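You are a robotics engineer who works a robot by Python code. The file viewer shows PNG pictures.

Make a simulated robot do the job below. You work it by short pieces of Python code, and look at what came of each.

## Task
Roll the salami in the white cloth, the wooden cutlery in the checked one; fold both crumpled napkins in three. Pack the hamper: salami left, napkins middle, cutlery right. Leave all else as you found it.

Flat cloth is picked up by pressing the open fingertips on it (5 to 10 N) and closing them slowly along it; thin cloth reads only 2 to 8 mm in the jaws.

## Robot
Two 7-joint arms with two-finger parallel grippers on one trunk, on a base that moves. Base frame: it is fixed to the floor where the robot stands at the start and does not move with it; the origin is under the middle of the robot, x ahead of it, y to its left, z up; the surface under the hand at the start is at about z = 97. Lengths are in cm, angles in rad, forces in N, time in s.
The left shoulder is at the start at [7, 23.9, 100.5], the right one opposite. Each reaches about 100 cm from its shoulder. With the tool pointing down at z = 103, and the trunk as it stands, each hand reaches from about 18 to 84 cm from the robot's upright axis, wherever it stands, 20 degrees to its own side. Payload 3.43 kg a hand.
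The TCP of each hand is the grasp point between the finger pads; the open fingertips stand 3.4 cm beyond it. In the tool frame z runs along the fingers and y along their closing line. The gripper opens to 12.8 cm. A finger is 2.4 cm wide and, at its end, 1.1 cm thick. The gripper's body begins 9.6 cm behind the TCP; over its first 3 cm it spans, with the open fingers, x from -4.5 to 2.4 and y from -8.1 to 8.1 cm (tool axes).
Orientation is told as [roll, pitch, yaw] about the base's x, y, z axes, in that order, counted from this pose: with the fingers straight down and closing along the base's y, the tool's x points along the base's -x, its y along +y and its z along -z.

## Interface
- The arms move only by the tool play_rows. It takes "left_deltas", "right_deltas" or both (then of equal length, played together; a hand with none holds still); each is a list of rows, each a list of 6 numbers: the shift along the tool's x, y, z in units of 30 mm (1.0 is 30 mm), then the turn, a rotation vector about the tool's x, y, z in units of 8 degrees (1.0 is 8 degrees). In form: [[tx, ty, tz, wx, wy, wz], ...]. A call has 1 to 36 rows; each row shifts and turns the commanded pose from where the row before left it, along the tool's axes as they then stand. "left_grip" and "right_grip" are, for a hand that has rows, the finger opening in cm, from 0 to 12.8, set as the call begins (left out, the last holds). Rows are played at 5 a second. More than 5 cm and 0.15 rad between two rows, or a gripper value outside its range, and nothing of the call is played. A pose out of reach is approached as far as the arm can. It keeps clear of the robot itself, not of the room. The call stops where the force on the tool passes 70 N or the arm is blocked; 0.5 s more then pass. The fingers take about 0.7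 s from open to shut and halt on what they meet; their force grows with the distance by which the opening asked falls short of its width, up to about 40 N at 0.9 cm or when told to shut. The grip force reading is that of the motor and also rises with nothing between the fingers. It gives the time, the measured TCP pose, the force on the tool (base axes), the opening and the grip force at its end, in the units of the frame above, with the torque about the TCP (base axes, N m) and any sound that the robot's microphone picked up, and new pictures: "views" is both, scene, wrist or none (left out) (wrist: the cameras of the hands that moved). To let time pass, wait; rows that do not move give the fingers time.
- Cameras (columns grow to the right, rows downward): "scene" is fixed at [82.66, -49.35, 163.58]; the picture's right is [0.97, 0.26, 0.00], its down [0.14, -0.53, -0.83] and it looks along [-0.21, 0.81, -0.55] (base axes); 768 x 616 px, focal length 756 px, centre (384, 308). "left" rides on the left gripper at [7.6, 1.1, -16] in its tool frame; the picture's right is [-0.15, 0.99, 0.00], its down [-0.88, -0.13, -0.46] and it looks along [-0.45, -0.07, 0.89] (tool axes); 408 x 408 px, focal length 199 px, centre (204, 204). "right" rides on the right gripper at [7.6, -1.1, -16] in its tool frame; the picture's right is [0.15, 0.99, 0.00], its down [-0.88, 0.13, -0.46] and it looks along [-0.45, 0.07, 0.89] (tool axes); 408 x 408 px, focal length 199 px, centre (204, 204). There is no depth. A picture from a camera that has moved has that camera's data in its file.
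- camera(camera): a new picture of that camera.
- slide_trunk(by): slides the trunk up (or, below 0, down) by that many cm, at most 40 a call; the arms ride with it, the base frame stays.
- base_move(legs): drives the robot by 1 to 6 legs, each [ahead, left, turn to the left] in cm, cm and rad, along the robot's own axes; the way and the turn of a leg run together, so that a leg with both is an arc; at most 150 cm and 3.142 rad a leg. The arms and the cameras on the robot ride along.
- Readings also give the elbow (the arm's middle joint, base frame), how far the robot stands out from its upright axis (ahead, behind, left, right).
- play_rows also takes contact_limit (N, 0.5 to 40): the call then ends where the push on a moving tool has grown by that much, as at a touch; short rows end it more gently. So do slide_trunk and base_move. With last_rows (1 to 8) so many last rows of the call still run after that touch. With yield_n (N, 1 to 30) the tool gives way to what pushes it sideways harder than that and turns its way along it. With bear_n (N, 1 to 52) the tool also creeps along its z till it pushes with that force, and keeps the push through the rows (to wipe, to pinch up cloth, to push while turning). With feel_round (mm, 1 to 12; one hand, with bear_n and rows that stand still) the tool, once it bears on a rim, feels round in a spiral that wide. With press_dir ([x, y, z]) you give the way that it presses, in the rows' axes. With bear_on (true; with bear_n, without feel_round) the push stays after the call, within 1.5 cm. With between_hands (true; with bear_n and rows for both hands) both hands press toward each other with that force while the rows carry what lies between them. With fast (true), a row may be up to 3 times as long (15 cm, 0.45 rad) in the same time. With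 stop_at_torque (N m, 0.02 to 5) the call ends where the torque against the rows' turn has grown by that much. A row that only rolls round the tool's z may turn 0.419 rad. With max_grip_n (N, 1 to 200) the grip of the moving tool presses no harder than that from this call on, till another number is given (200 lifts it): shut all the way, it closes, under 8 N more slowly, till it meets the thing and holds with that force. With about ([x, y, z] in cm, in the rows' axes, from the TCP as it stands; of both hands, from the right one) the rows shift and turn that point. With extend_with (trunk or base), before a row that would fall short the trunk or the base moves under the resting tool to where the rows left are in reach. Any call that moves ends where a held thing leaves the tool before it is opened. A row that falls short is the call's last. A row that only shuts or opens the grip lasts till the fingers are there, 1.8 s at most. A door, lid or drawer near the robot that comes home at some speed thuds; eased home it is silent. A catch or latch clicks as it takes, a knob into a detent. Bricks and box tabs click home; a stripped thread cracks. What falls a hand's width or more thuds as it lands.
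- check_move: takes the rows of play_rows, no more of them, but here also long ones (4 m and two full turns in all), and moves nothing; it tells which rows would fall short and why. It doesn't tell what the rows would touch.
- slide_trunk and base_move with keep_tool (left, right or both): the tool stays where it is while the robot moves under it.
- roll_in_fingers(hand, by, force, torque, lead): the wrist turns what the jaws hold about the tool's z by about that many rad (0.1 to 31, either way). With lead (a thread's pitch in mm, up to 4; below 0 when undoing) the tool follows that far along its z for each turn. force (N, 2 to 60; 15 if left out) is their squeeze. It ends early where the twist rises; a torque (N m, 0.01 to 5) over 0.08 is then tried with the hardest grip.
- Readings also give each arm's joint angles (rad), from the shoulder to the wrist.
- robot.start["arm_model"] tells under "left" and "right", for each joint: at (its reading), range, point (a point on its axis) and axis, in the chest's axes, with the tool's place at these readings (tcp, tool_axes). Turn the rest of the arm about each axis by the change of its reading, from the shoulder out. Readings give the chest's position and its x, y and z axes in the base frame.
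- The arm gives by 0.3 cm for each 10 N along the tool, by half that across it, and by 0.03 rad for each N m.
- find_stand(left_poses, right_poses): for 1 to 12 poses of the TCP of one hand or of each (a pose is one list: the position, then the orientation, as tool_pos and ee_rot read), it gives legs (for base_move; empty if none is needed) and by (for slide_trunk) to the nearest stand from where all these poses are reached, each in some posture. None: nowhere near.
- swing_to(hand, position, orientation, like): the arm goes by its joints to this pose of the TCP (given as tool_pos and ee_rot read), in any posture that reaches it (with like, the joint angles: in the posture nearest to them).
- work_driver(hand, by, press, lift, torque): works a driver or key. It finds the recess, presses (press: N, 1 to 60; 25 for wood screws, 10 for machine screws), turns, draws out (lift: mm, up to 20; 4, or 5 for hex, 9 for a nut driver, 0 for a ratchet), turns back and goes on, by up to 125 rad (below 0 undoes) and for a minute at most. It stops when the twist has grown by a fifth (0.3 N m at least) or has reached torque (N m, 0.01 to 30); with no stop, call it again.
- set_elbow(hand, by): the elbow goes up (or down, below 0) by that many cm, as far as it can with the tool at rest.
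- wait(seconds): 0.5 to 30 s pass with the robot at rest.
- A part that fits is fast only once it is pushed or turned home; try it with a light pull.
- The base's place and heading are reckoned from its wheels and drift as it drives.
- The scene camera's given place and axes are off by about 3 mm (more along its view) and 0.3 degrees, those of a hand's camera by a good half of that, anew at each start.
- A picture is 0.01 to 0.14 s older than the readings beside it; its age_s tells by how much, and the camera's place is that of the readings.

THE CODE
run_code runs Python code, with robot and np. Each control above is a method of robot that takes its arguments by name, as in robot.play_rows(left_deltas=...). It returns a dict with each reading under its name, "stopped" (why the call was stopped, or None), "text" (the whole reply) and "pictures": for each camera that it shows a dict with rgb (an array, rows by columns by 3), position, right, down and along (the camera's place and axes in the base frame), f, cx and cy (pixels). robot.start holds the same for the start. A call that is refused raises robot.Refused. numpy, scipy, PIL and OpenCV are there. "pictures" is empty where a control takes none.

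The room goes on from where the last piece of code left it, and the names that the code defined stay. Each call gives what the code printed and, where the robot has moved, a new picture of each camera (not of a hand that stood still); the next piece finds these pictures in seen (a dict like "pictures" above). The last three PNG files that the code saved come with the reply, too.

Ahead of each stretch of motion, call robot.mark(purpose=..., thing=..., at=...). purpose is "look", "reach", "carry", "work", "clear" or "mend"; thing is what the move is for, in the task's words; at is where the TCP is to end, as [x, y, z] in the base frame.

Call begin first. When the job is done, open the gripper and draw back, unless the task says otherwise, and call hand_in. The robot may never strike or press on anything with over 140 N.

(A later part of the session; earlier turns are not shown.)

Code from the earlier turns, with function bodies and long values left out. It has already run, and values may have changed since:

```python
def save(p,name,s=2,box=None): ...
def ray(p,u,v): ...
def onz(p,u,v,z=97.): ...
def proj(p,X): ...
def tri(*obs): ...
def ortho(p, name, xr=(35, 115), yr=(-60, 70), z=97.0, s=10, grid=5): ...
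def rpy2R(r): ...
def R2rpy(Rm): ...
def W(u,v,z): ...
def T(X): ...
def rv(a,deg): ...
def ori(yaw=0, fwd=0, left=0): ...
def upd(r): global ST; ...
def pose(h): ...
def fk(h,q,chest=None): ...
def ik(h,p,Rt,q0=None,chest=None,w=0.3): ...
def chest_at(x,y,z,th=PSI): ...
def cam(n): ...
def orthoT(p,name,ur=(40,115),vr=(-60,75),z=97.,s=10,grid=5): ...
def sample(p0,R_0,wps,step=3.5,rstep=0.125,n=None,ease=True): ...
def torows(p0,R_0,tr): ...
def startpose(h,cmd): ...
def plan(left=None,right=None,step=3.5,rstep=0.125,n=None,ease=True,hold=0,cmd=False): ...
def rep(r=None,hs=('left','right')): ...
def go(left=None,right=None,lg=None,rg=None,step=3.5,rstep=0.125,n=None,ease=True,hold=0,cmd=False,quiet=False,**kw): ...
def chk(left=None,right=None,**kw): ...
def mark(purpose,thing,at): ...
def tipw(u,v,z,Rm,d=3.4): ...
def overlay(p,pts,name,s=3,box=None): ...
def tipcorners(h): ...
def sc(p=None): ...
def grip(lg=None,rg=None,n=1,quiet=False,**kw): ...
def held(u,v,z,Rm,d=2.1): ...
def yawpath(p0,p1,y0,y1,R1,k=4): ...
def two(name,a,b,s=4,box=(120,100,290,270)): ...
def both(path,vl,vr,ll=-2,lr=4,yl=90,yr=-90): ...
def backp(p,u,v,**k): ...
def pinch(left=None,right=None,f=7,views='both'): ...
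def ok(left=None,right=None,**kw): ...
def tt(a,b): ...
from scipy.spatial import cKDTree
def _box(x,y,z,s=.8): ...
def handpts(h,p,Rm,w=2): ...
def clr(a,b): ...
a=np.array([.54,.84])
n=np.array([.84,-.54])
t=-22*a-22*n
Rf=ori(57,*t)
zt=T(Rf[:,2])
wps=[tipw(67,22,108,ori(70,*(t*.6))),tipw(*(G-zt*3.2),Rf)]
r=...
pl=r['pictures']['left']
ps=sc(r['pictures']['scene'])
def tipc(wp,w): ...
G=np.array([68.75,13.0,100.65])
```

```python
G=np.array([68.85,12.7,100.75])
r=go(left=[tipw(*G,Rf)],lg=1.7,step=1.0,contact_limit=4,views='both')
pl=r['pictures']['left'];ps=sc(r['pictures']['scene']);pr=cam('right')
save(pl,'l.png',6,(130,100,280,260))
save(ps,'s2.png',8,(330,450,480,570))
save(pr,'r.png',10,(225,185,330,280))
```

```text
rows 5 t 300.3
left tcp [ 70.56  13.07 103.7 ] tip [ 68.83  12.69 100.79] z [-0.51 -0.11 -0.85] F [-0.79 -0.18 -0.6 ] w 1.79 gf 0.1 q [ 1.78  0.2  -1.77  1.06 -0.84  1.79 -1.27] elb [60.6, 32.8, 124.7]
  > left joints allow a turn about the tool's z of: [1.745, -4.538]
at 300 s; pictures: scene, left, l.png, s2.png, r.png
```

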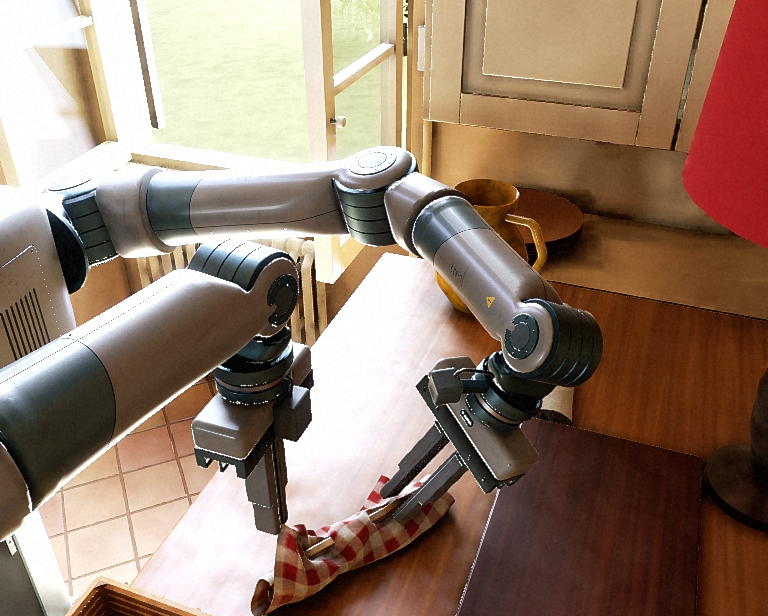

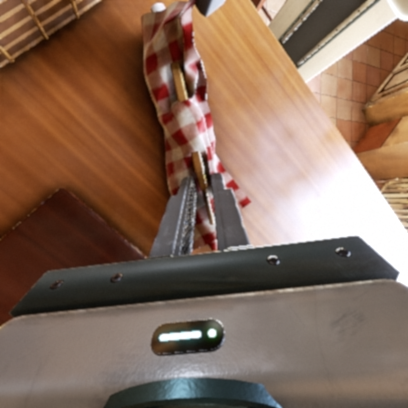

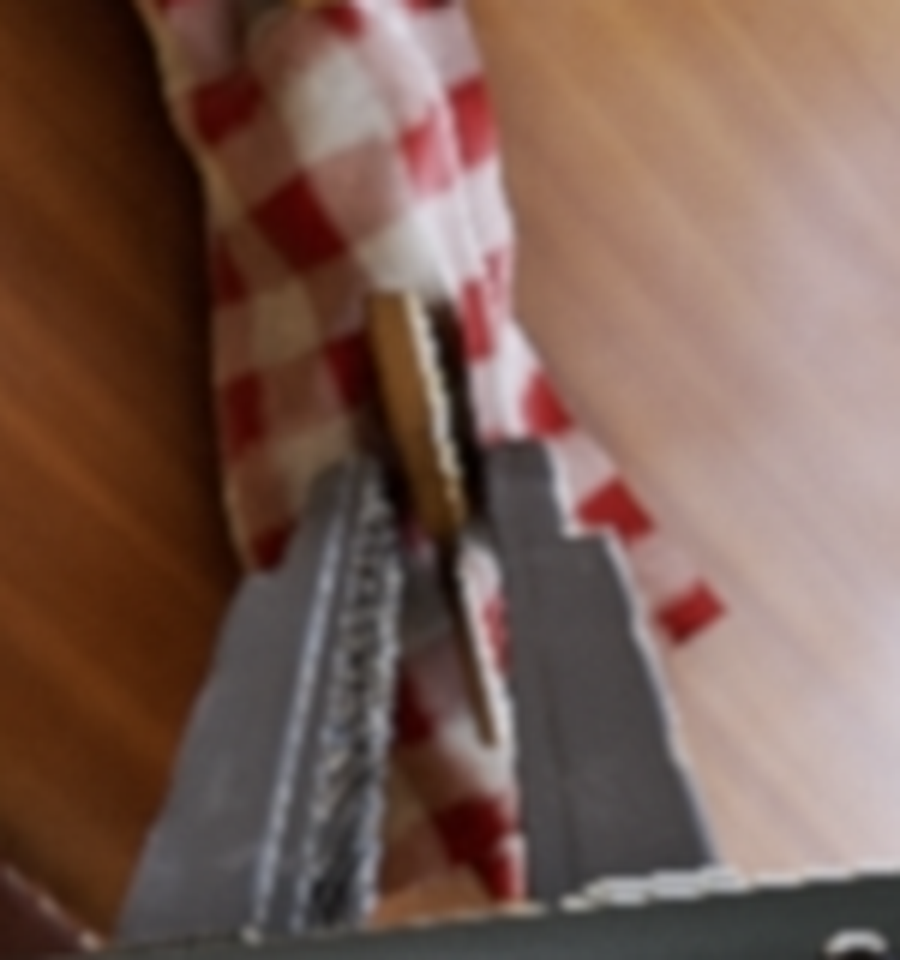

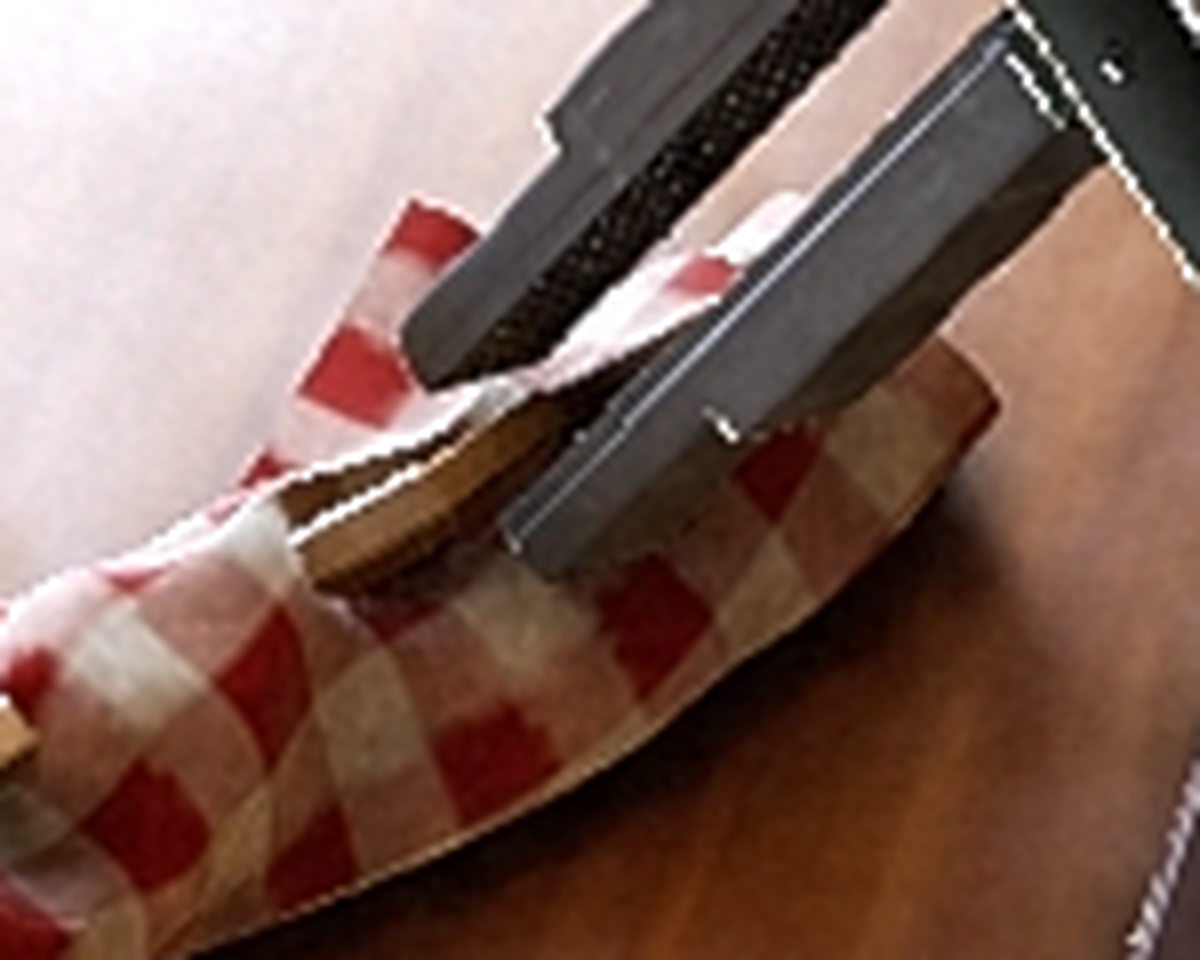

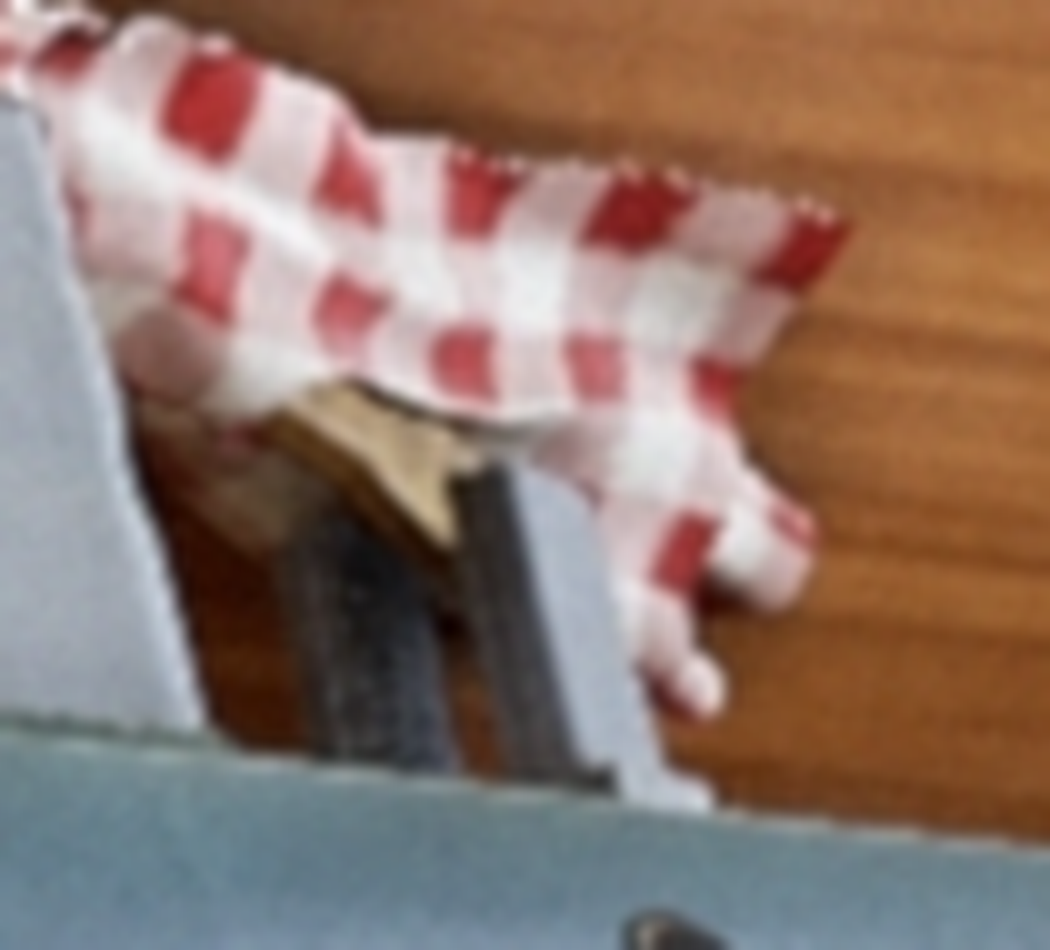

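```python
G=G+zt*0.4+np.r_[-a*0.15,0]
r=go(left=[tipw(*G,Rf)],step=1.0,quiet=True)
r=grip(lg=0,n=5,max_grip_n=30,views='both')
pl=r['pictures']['left'];ps=sc(r['pictures']['scene']);pr=cam('right')
save(pl,'l.png',4,(110,0,300,260))
save(ps,'s2.png',5,(240,430,480,616))
save(pr,'r.png',10,(225,185,330,280));rep(None,['right'])
```

```text
left tcp [ 70.26  12.92 103.35] tip [ 68.55  12.55 100.43] z [-0.5  -0.11 -0.86] F [-1.12 -0.82 -0.5 ] w 0.58 gf 36.0 q [ 1.77  0.2  -1.77  1.08 -0.84  1.78 -1.25] elb [60.7, 33.0, 124.6]
  > left_mean force: [-1.21, -0.53, -0.17]
  > right_mean force: [0.0, 0.73, 1.14]
  > left joints allow a turn about the tool's z of: [1.745, -4.538]
right tcp [ 59.96   1.84 109.44] tip [ 59.96   1.84 106.04] z [ 0.  0. -1.] F [0.02 0.81 1.3 ] w 0.22 gf 24.2 q [ 2.02  0.47 -1.69  1.92 -1.17  1.52 -1.72] elb [47.8, -35.9, 133.6]
at 303 s; pictures: scene, left, l.png, s2.png, r.png
```

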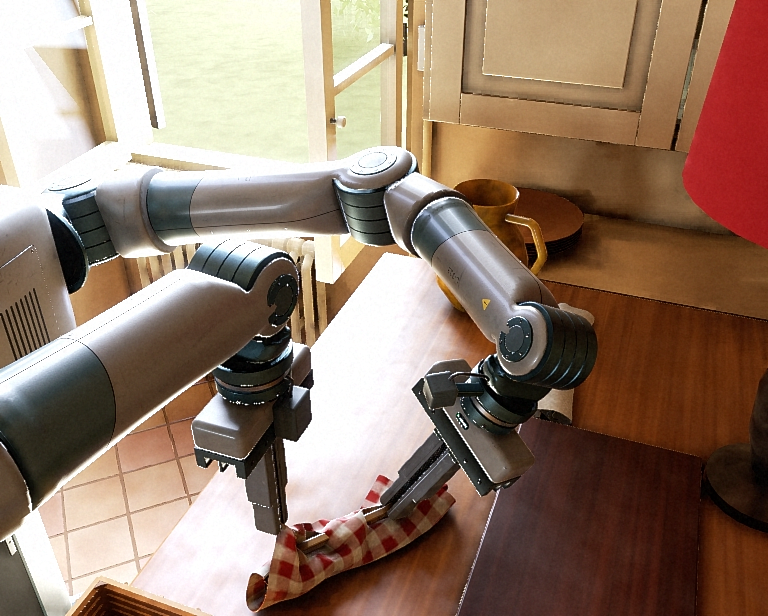

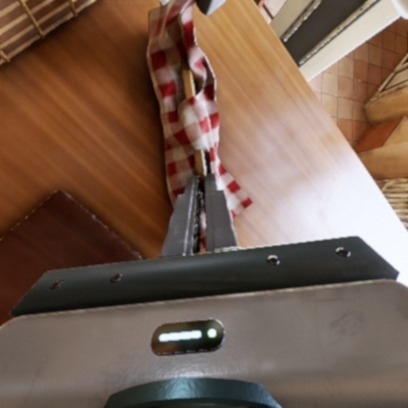

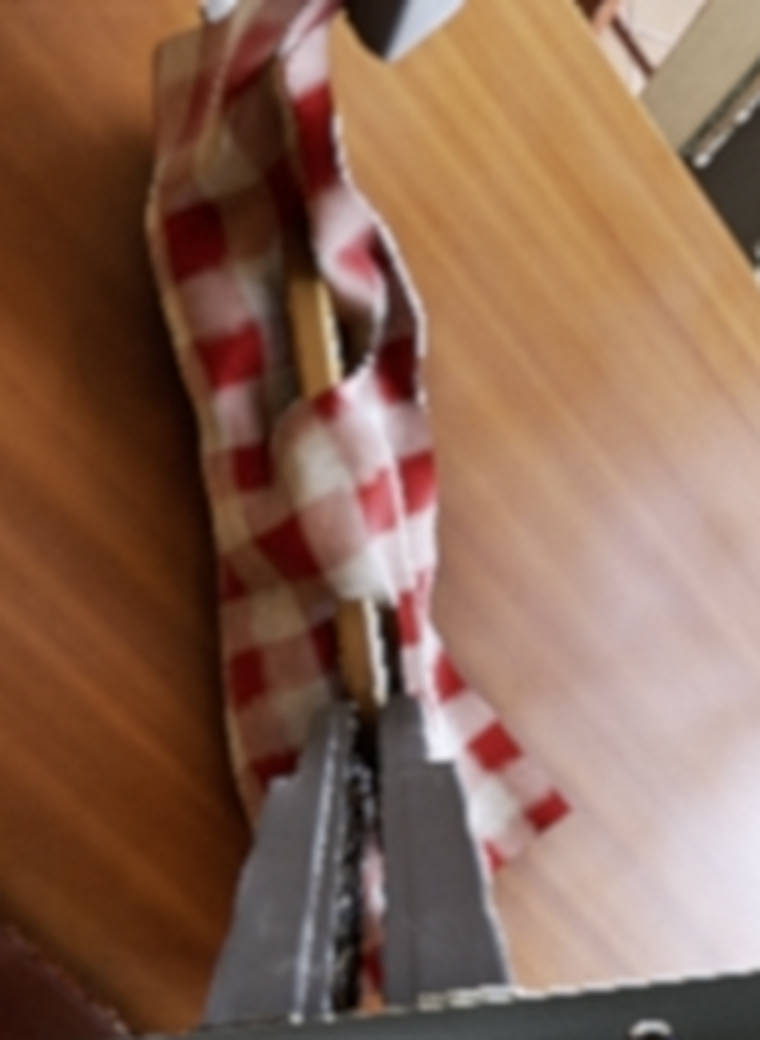

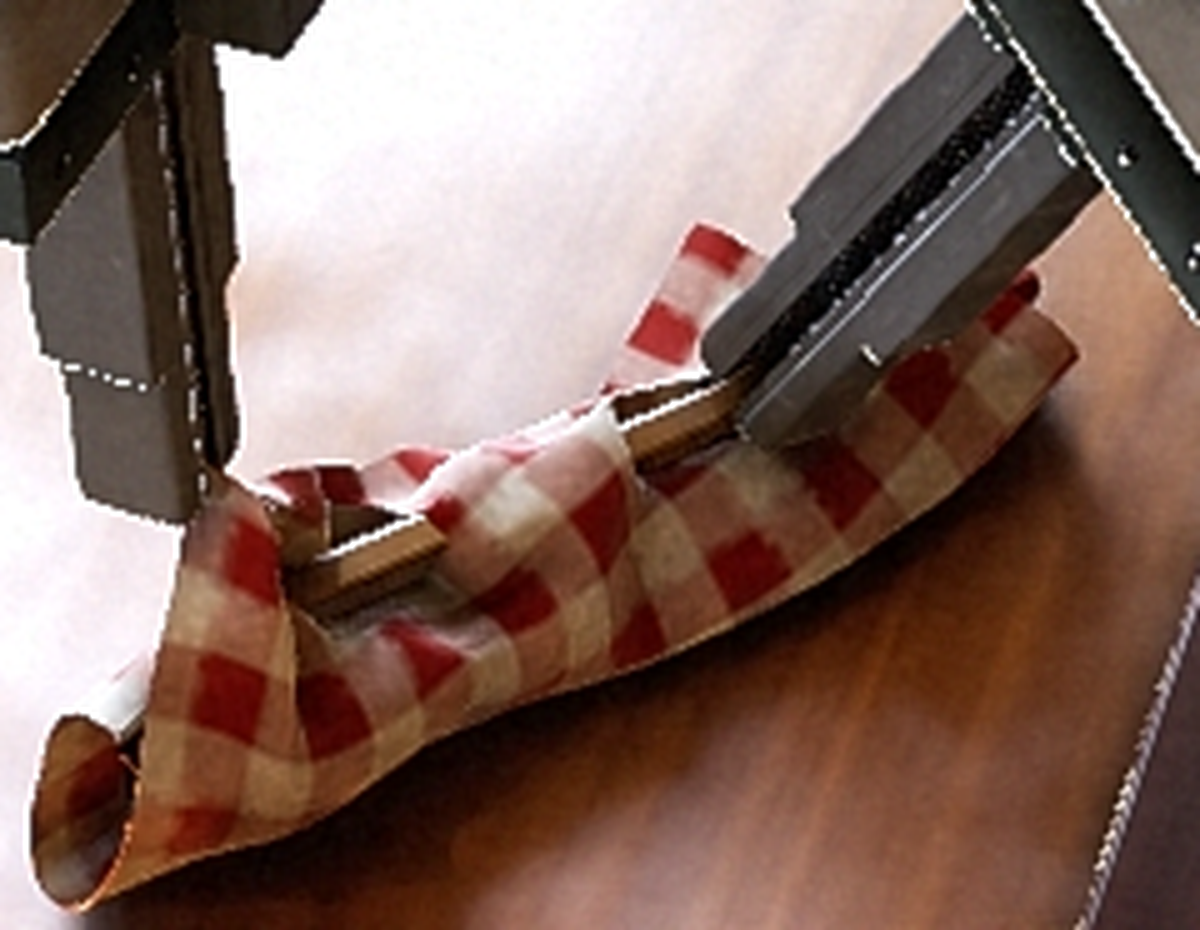

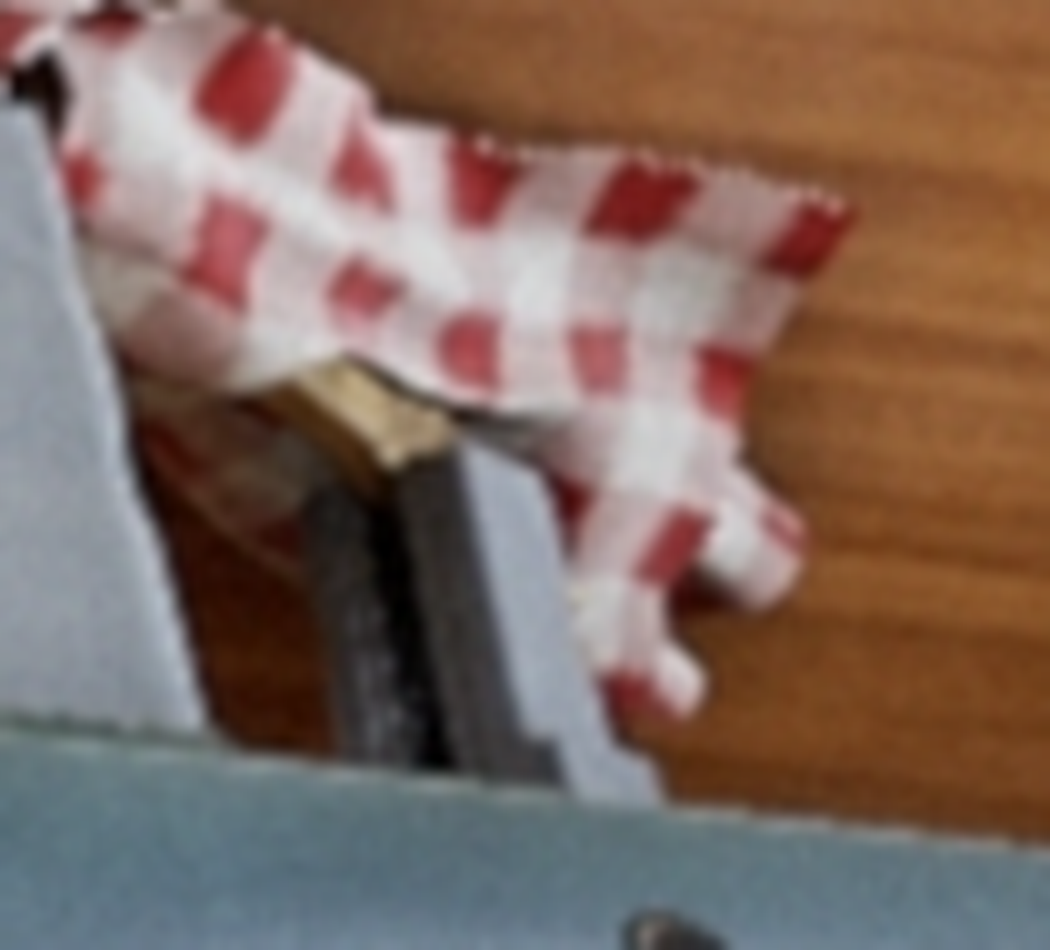

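```python
G1=G+np.r_[a*6.5,1.0]
mark('mend','wooden fork stuck in the checked cloth',tipw(*G1,Rf)[0])
wps=[tipw(*G1,Rf)]
if ok(wps): r=go(left=wps,step=1.0,contact_limit=8,views='both')
def show(r=None,sb=(240,380,520,616),lb=(100,0,310,260),rb=(150,110,408,300)):
    global pl,ps,pr
    pl=cam('left');ps=sc(cam('scene'));pr=cam('right')
    save(pl,'l.png',4,lb);save(ps,'s2.png',4,sb);save(pr,'r.png',4,rb)
show();rep(None,['right'])
```

```text
rows 9 t 306.2
left tcp [ 73.8   18.24 104.26] tip [ 72.08  17.85 101.35] z [-0.5  -0.11 -0.86] F [-2.98 -4.32 -1.  ] w 0.58 gf 35.8 q [ 1.77  0.23 -1.77  0.93 -0.88  1.89 -1.4 ] elb [60.7, 33.8, 124.3]
  > left joints allow a turn about the tool's z of: [1.571, -4.712]
right tcp [ 59.99   1.93 109.42] tip [ 59.99   1.94 106.02] z [ 0.  0. -1.] F [1.64 3.68 0.4 ] w 0.23 gf 24.9 q [ 2.02  0.47 -1.69  1.92 -1.17  1.52 -1.72] elb [47.8, -35.9, 133.6]
at 307 s; pictures: scene, left, l.png, s2.png, r.png
```

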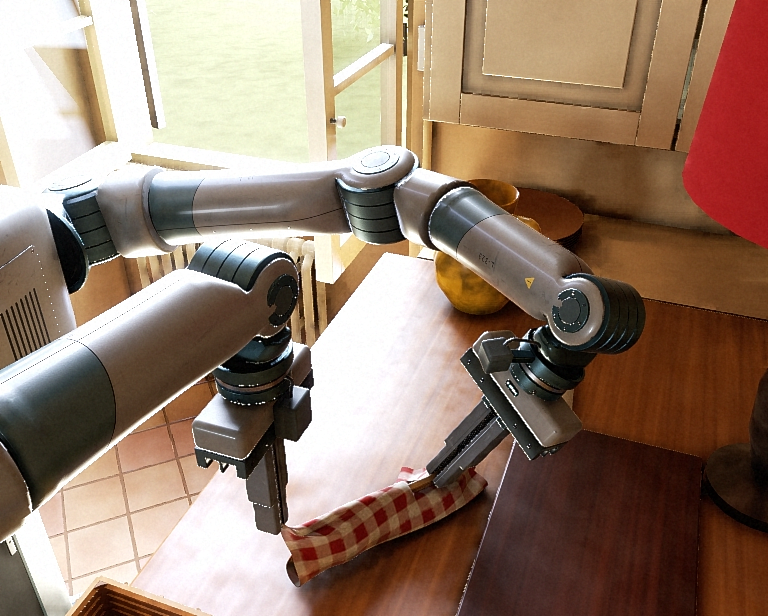

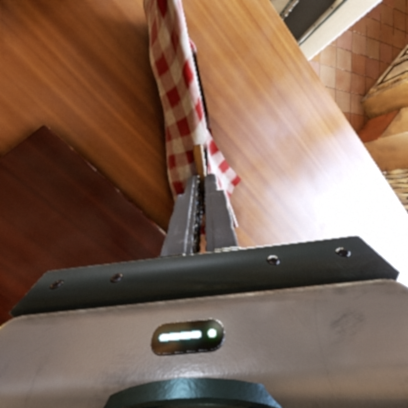

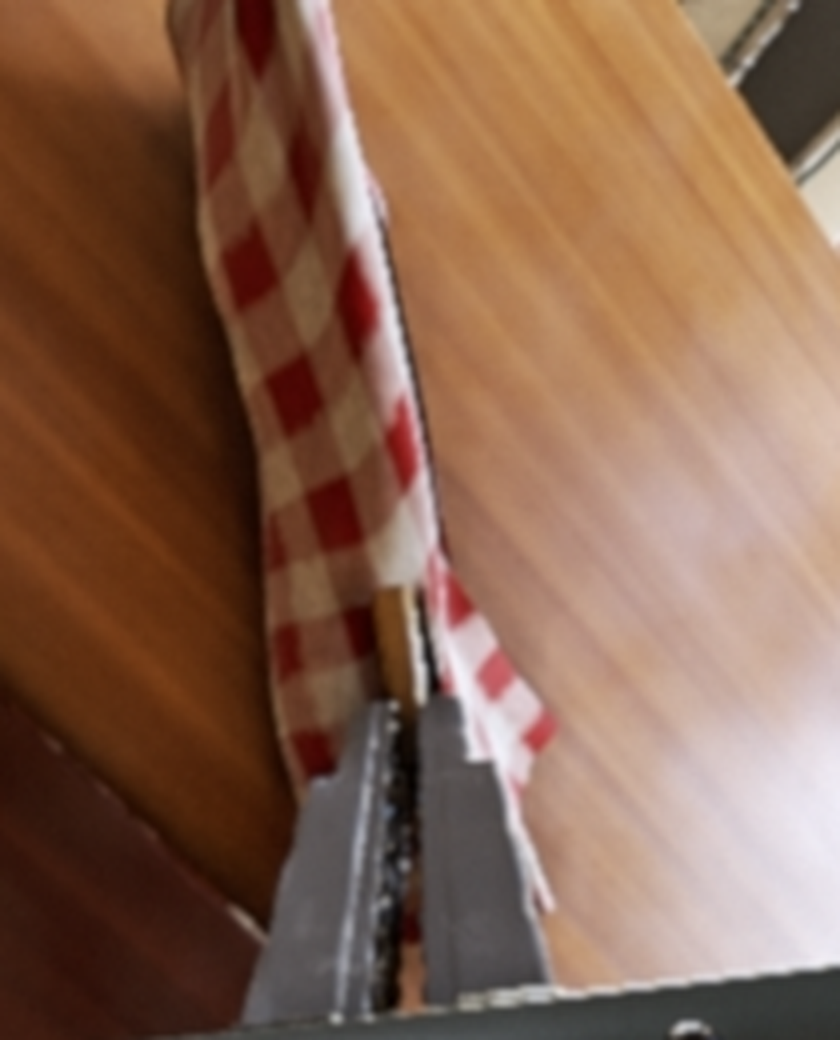

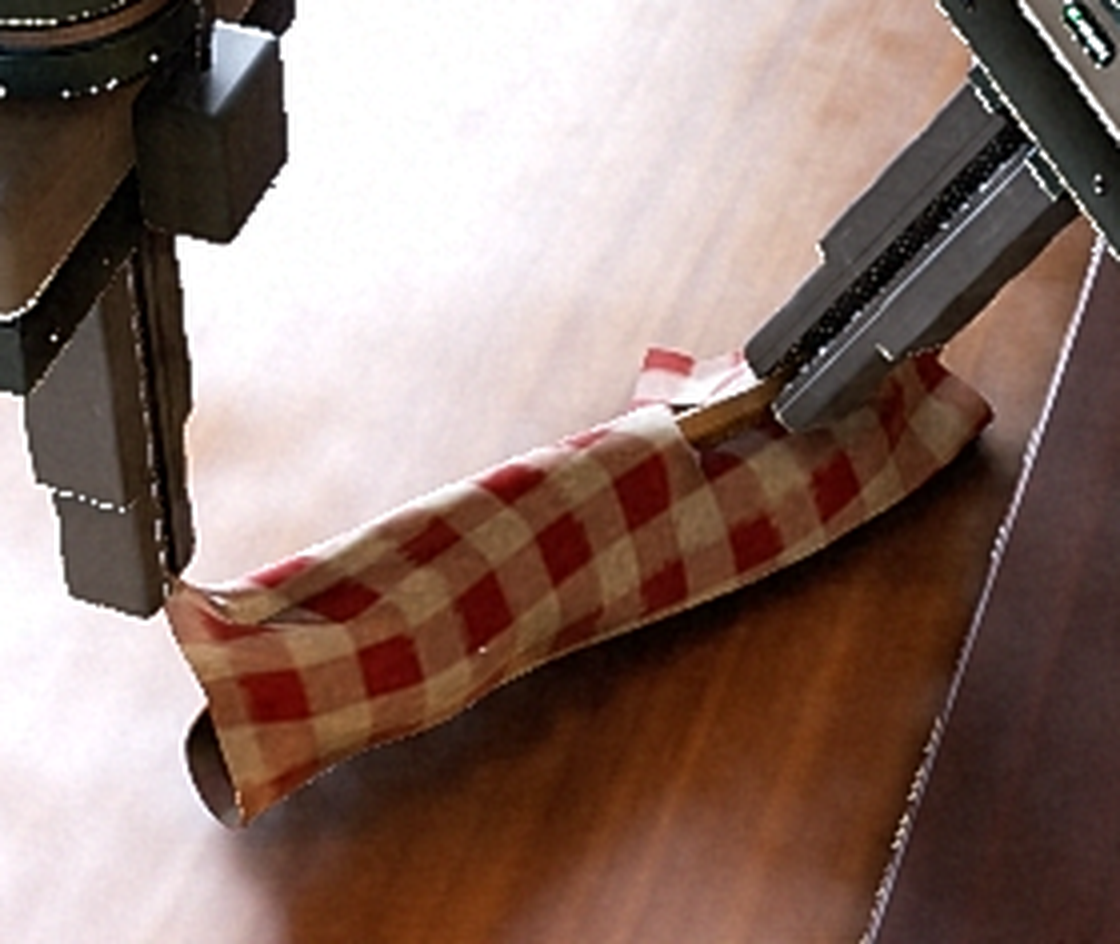

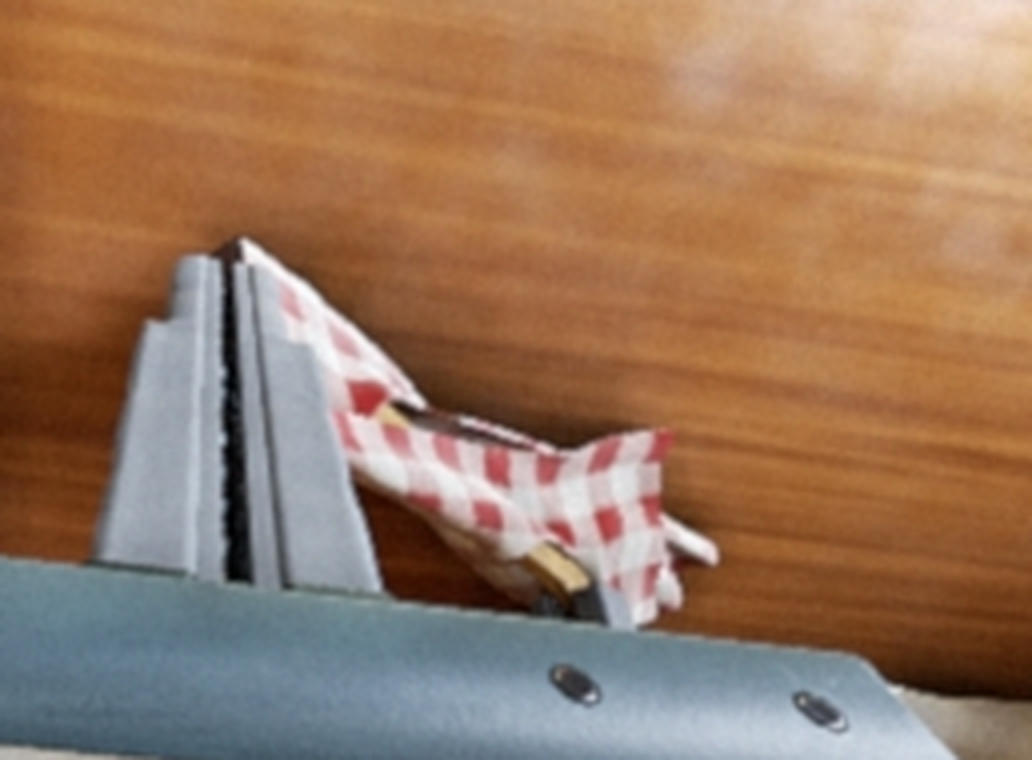

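```python
G2=G1+np.r_[.42*4,.9*4,.3]
wps=[tipw(*G2,Rf)]
if ok(wps): r=go(left=wps,step=.6,contact_limit=8)
show();rep(None,['right'])
```

```text
rows 9 t 310.6
STOPPED stopped in row 7 (left hand): the force on the tool changed by as much as was asked; the commanded pose now lies on the row's line, as far along as the tool got
left tcp [ 74.38  19.64 104.6 ] tip [ 72.64  19.23 101.71] z [-0.51 -0.12 -0.85] F [-4.12 -6.04  0.2 ] w 0.58 gf 35.8 q [ 1.76  0.23 -1.77  0.89 -0.89  1.92 -1.42] elb [60.7, 34.2, 124.2]
  > left joints allow a turn about the tool's z of: [1.571, -4.712]
  > stopped in row 7 (left hand): the force on the tool changed by as much as was asked; the commanded pose now lies on the row's line, as far along as the tool got
right tcp [ 60.15   2.33 109.38] tip [ 60.18   2.4  105.98] z [ 0.01  0.02 -1.  ] F [ 4.08  6.44 -0.4 ] w 0.24 gf 25.1 q [ 2.02  0.47 -1.68  1.92 -1.18  1.5  -1.73] elb [47.8, -36.0, 133.4]
at 311 s; pictures: scene, right, left, l.png, s2.png, r.png
```

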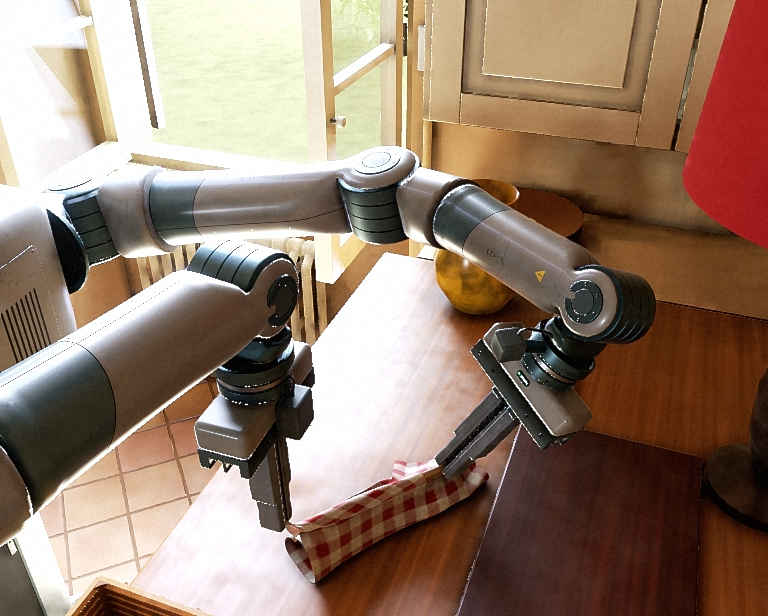

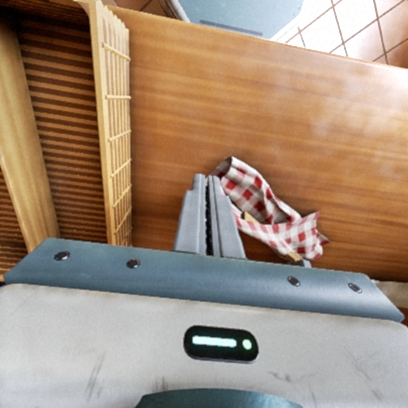

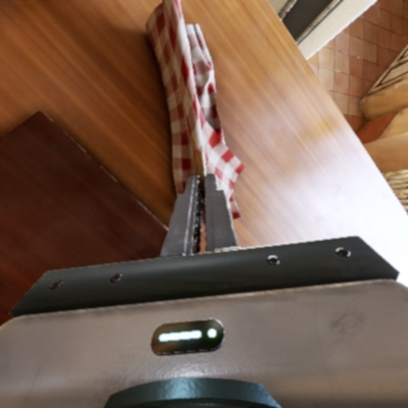

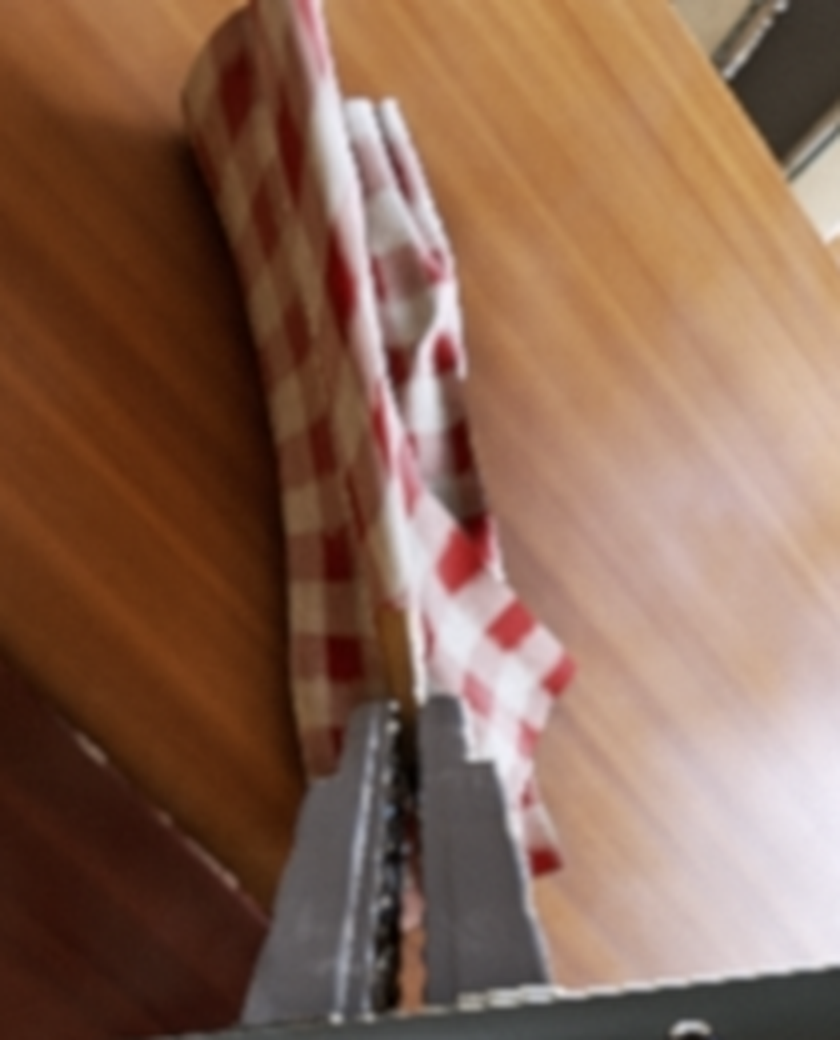

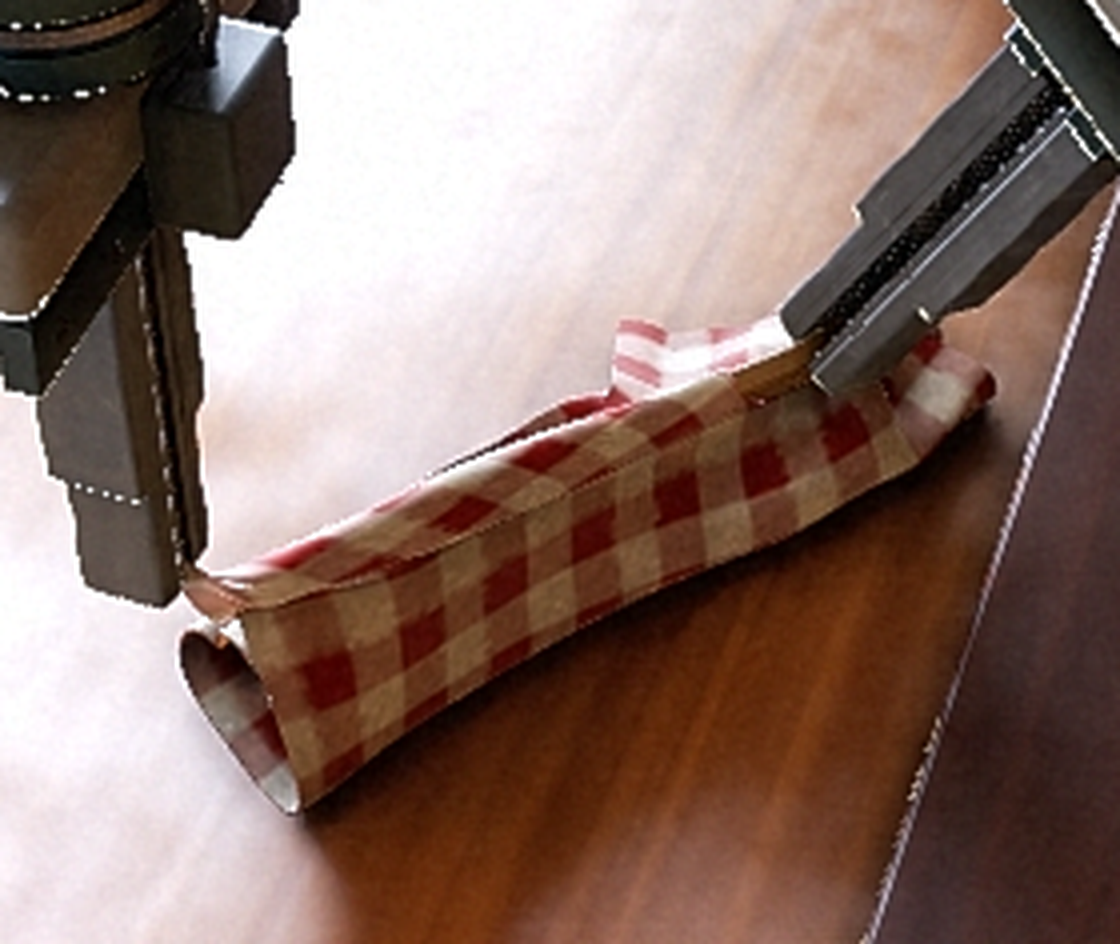

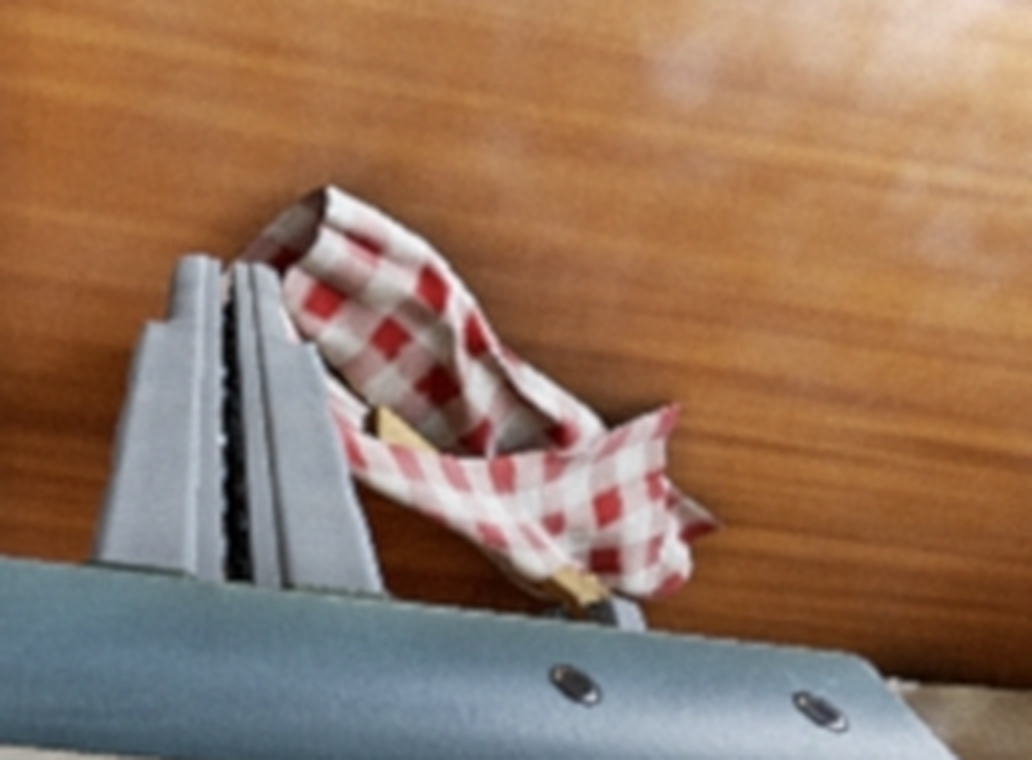

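```python
r=grip(rg=0,n=2,max_grip_n=40)
p0=T(pose('left')[0]+pose('left')[1][:,2]*3.4)
G2=p0+np.r_[.5*5,.86*5,0]
wps=[tipw(*G2,Rf)]
if ok(wps): r=go(left=wps,step=.5,contact_limit=11)
show();rep(None,['right'])
```

```text
right tcp [ 60.13   2.29 109.39] tip [ 60.15   2.37 105.99] z [ 0.01  0.02 -1.  ] F [ 4.49  8.29 -1.  ] w 0.22 gf 40.0 q [ 2.02  0.47 -1.68  1.92 -1.18  1.51 -1.73] elb [47.8, -36.0, 133.4]
  > left_mean force: [-5.19, -6.95, 0.77]
  > right_mean force: [4.84, 7.1, -0.79]
  > right joints allow a turn about the tool's z of: [5.236, -1.396]
rows 12 t 315.8
STOPPED stopped in row 7 (left hand): the force on the tool changed by as much as was asked; the commanded pose now lies on the row's line, as far along as the tool got
left tcp [ 74.96  20.56 104.62] tip [ 73.2   20.13 101.74] z [-0.52 -0.13 -0.85] F [-5.99 -9.44  1.5 ] w 0.58 gf 36.0 q [ 1.76  0.23 -1.76  0.85 -0.9   1.94 -1.46] elb [60.7, 34.2, 123.9]
  > left joints allow a turn about the tool's z of: [1.571, -4.712]
  > stopped in row 7 (left hand): the force on the tool changed by as much as was asked; the commanded pose now lies on the row's line, as far along as the tool got
right tcp [ 60.35   2.77 109.36] tip [ 60.41   2.94 105.96] z [ 0.02  0.05 -1.  ] F [ 4.72  9.02 -0.7 ] w 0.22 gf 40.4 q [ 2.01  0.47 -1.67  1.92 -1.19  1.49 -1.74] elb [47.9, -36.1, 133.0]
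at 316 s; pictures: scene, right, left, l.png, s2.png, r.png
```

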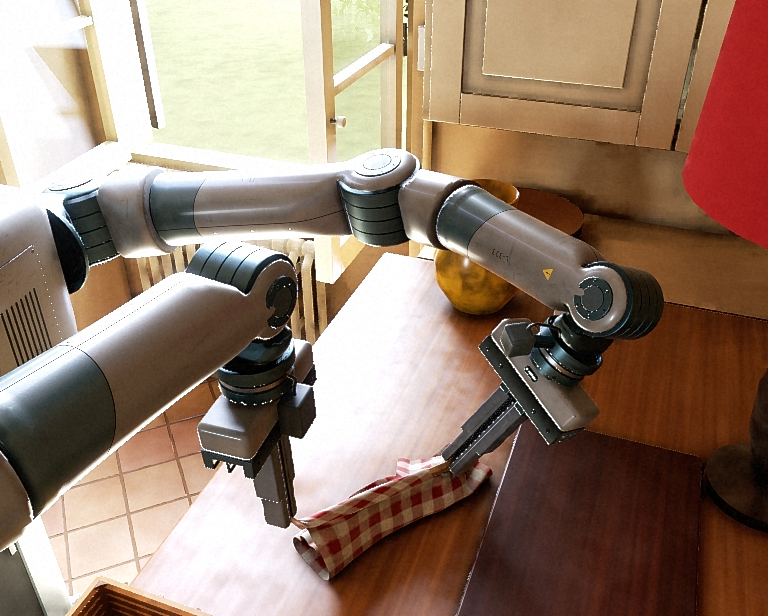

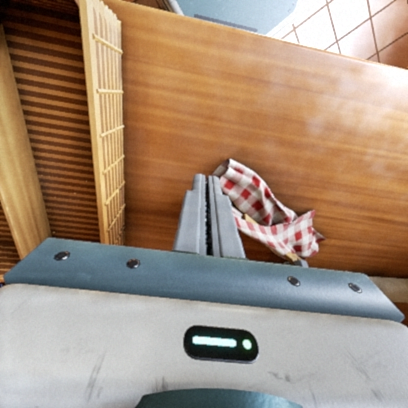

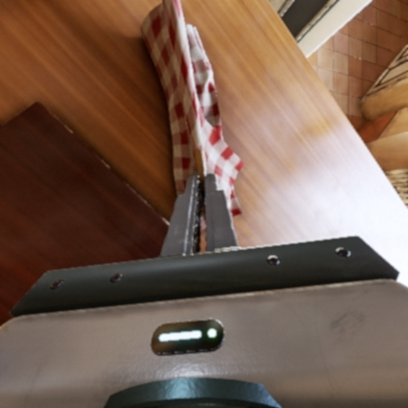

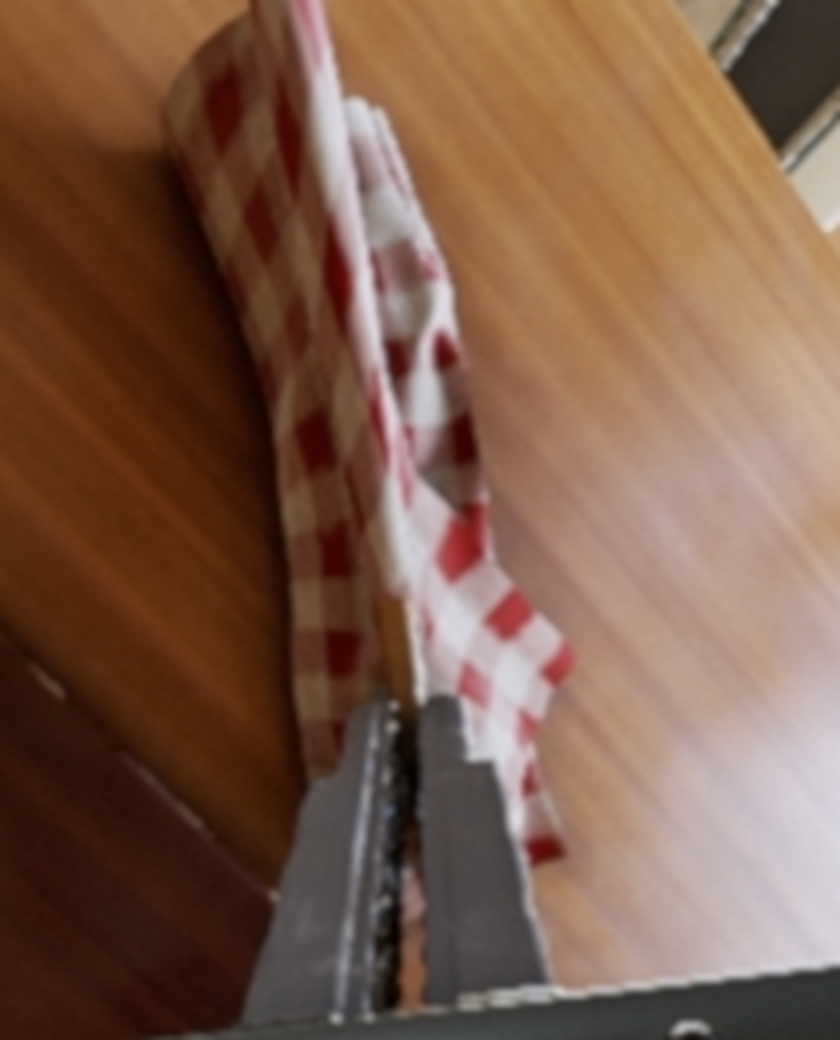

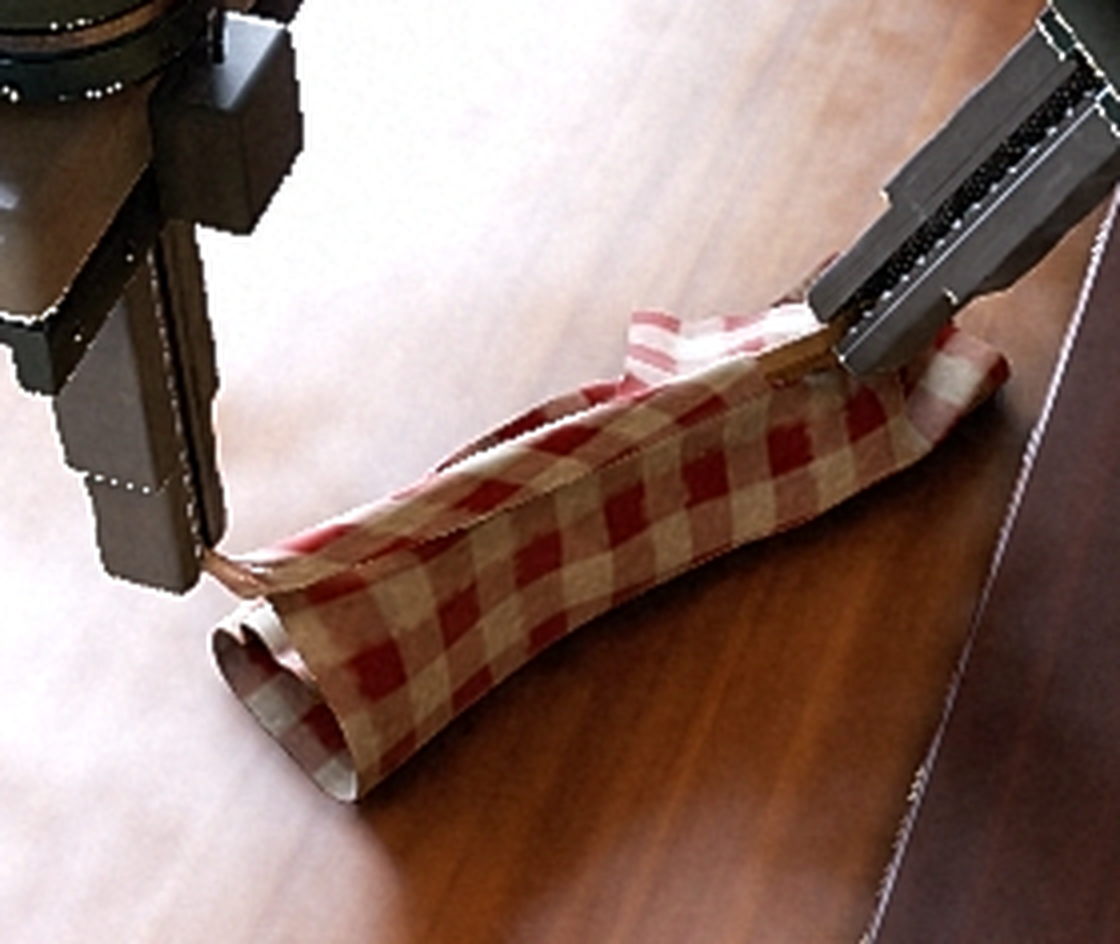

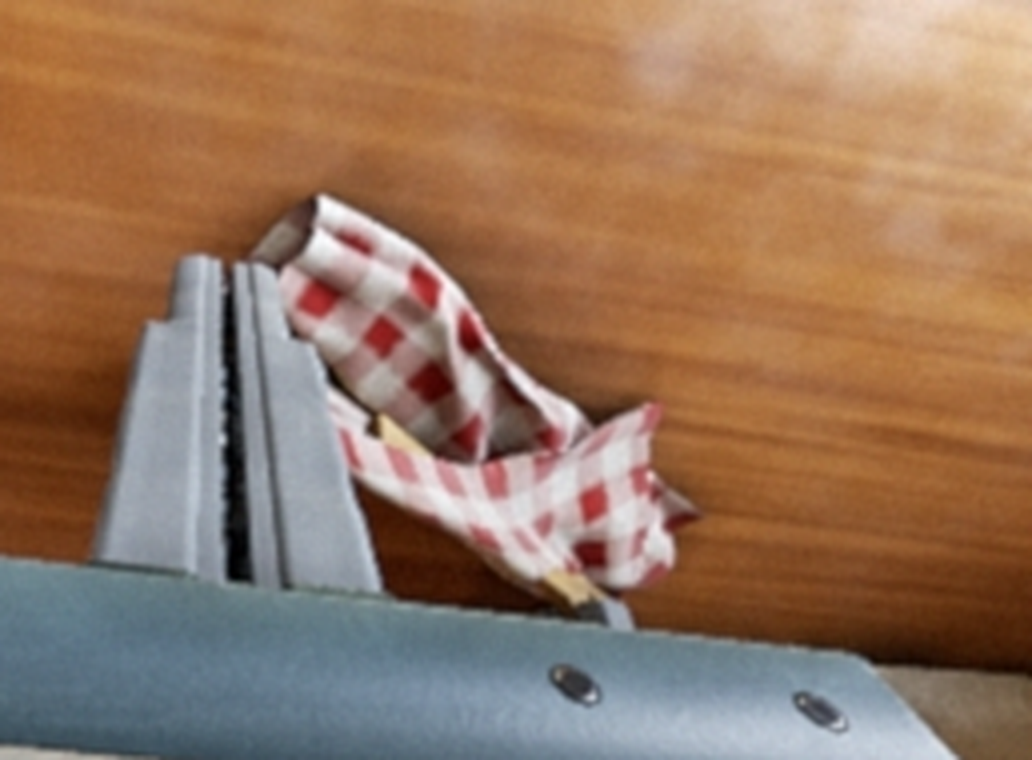

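```python
mark('mend','checked cloth, to unwind it',W(68,22,120))
RL=ori(90,0,-22)
L=[tipw(72,19,103,ori(62,-24,-10)),tipw(69,22,108,ori(85,-6,-20)),tipw(68,22.5,116,RL)]
Rr=[tipw(61.5,3,106.5,ori(0)),tipw(66.5,3,109.5,ori(0)),tipw(68,3,116.5,ori(0))]
if ok(L,Rr): r=go(left=L,right=Rr,step=1.6)
show(sb=(240,300,540,616),lb=(60,0,350,260),rb=(150,60,408,300))
```

```text
rows 13 t 319.4
left tcp [ 67.91  23.76 118.86] tip [ 67.96  22.54 115.69] z [ 0.02 -0.36 -0.93] F [ 2.26 -7.51 -1.6 ] w 0.58 gf 36.2 q [ 2.1   0.68 -1.71  1.65 -0.96  1.42 -0.6 ] elb [51.4, 52.8, 134.3]
right tcp [ 67.9    3.19 119.92] tip [ 67.87   3.17 116.52] z [-0.01 -0.01 -1.  ] F [-1.6   7.98  0.6 ] w 0.22 gf 39.7 q [ 2.09  0.34 -1.63  1.46 -1.09  1.74 -1.99] elb [48.6, -30.7, 137.0]
  > left joints allow a turn about the tool's z of: [2.443, -4.014]
  > right joints allow a turn about the tool's z of: [5.411, -1.047]
at 320 s; pictures: scene, right, left, l.png, s2.png, r.png
```

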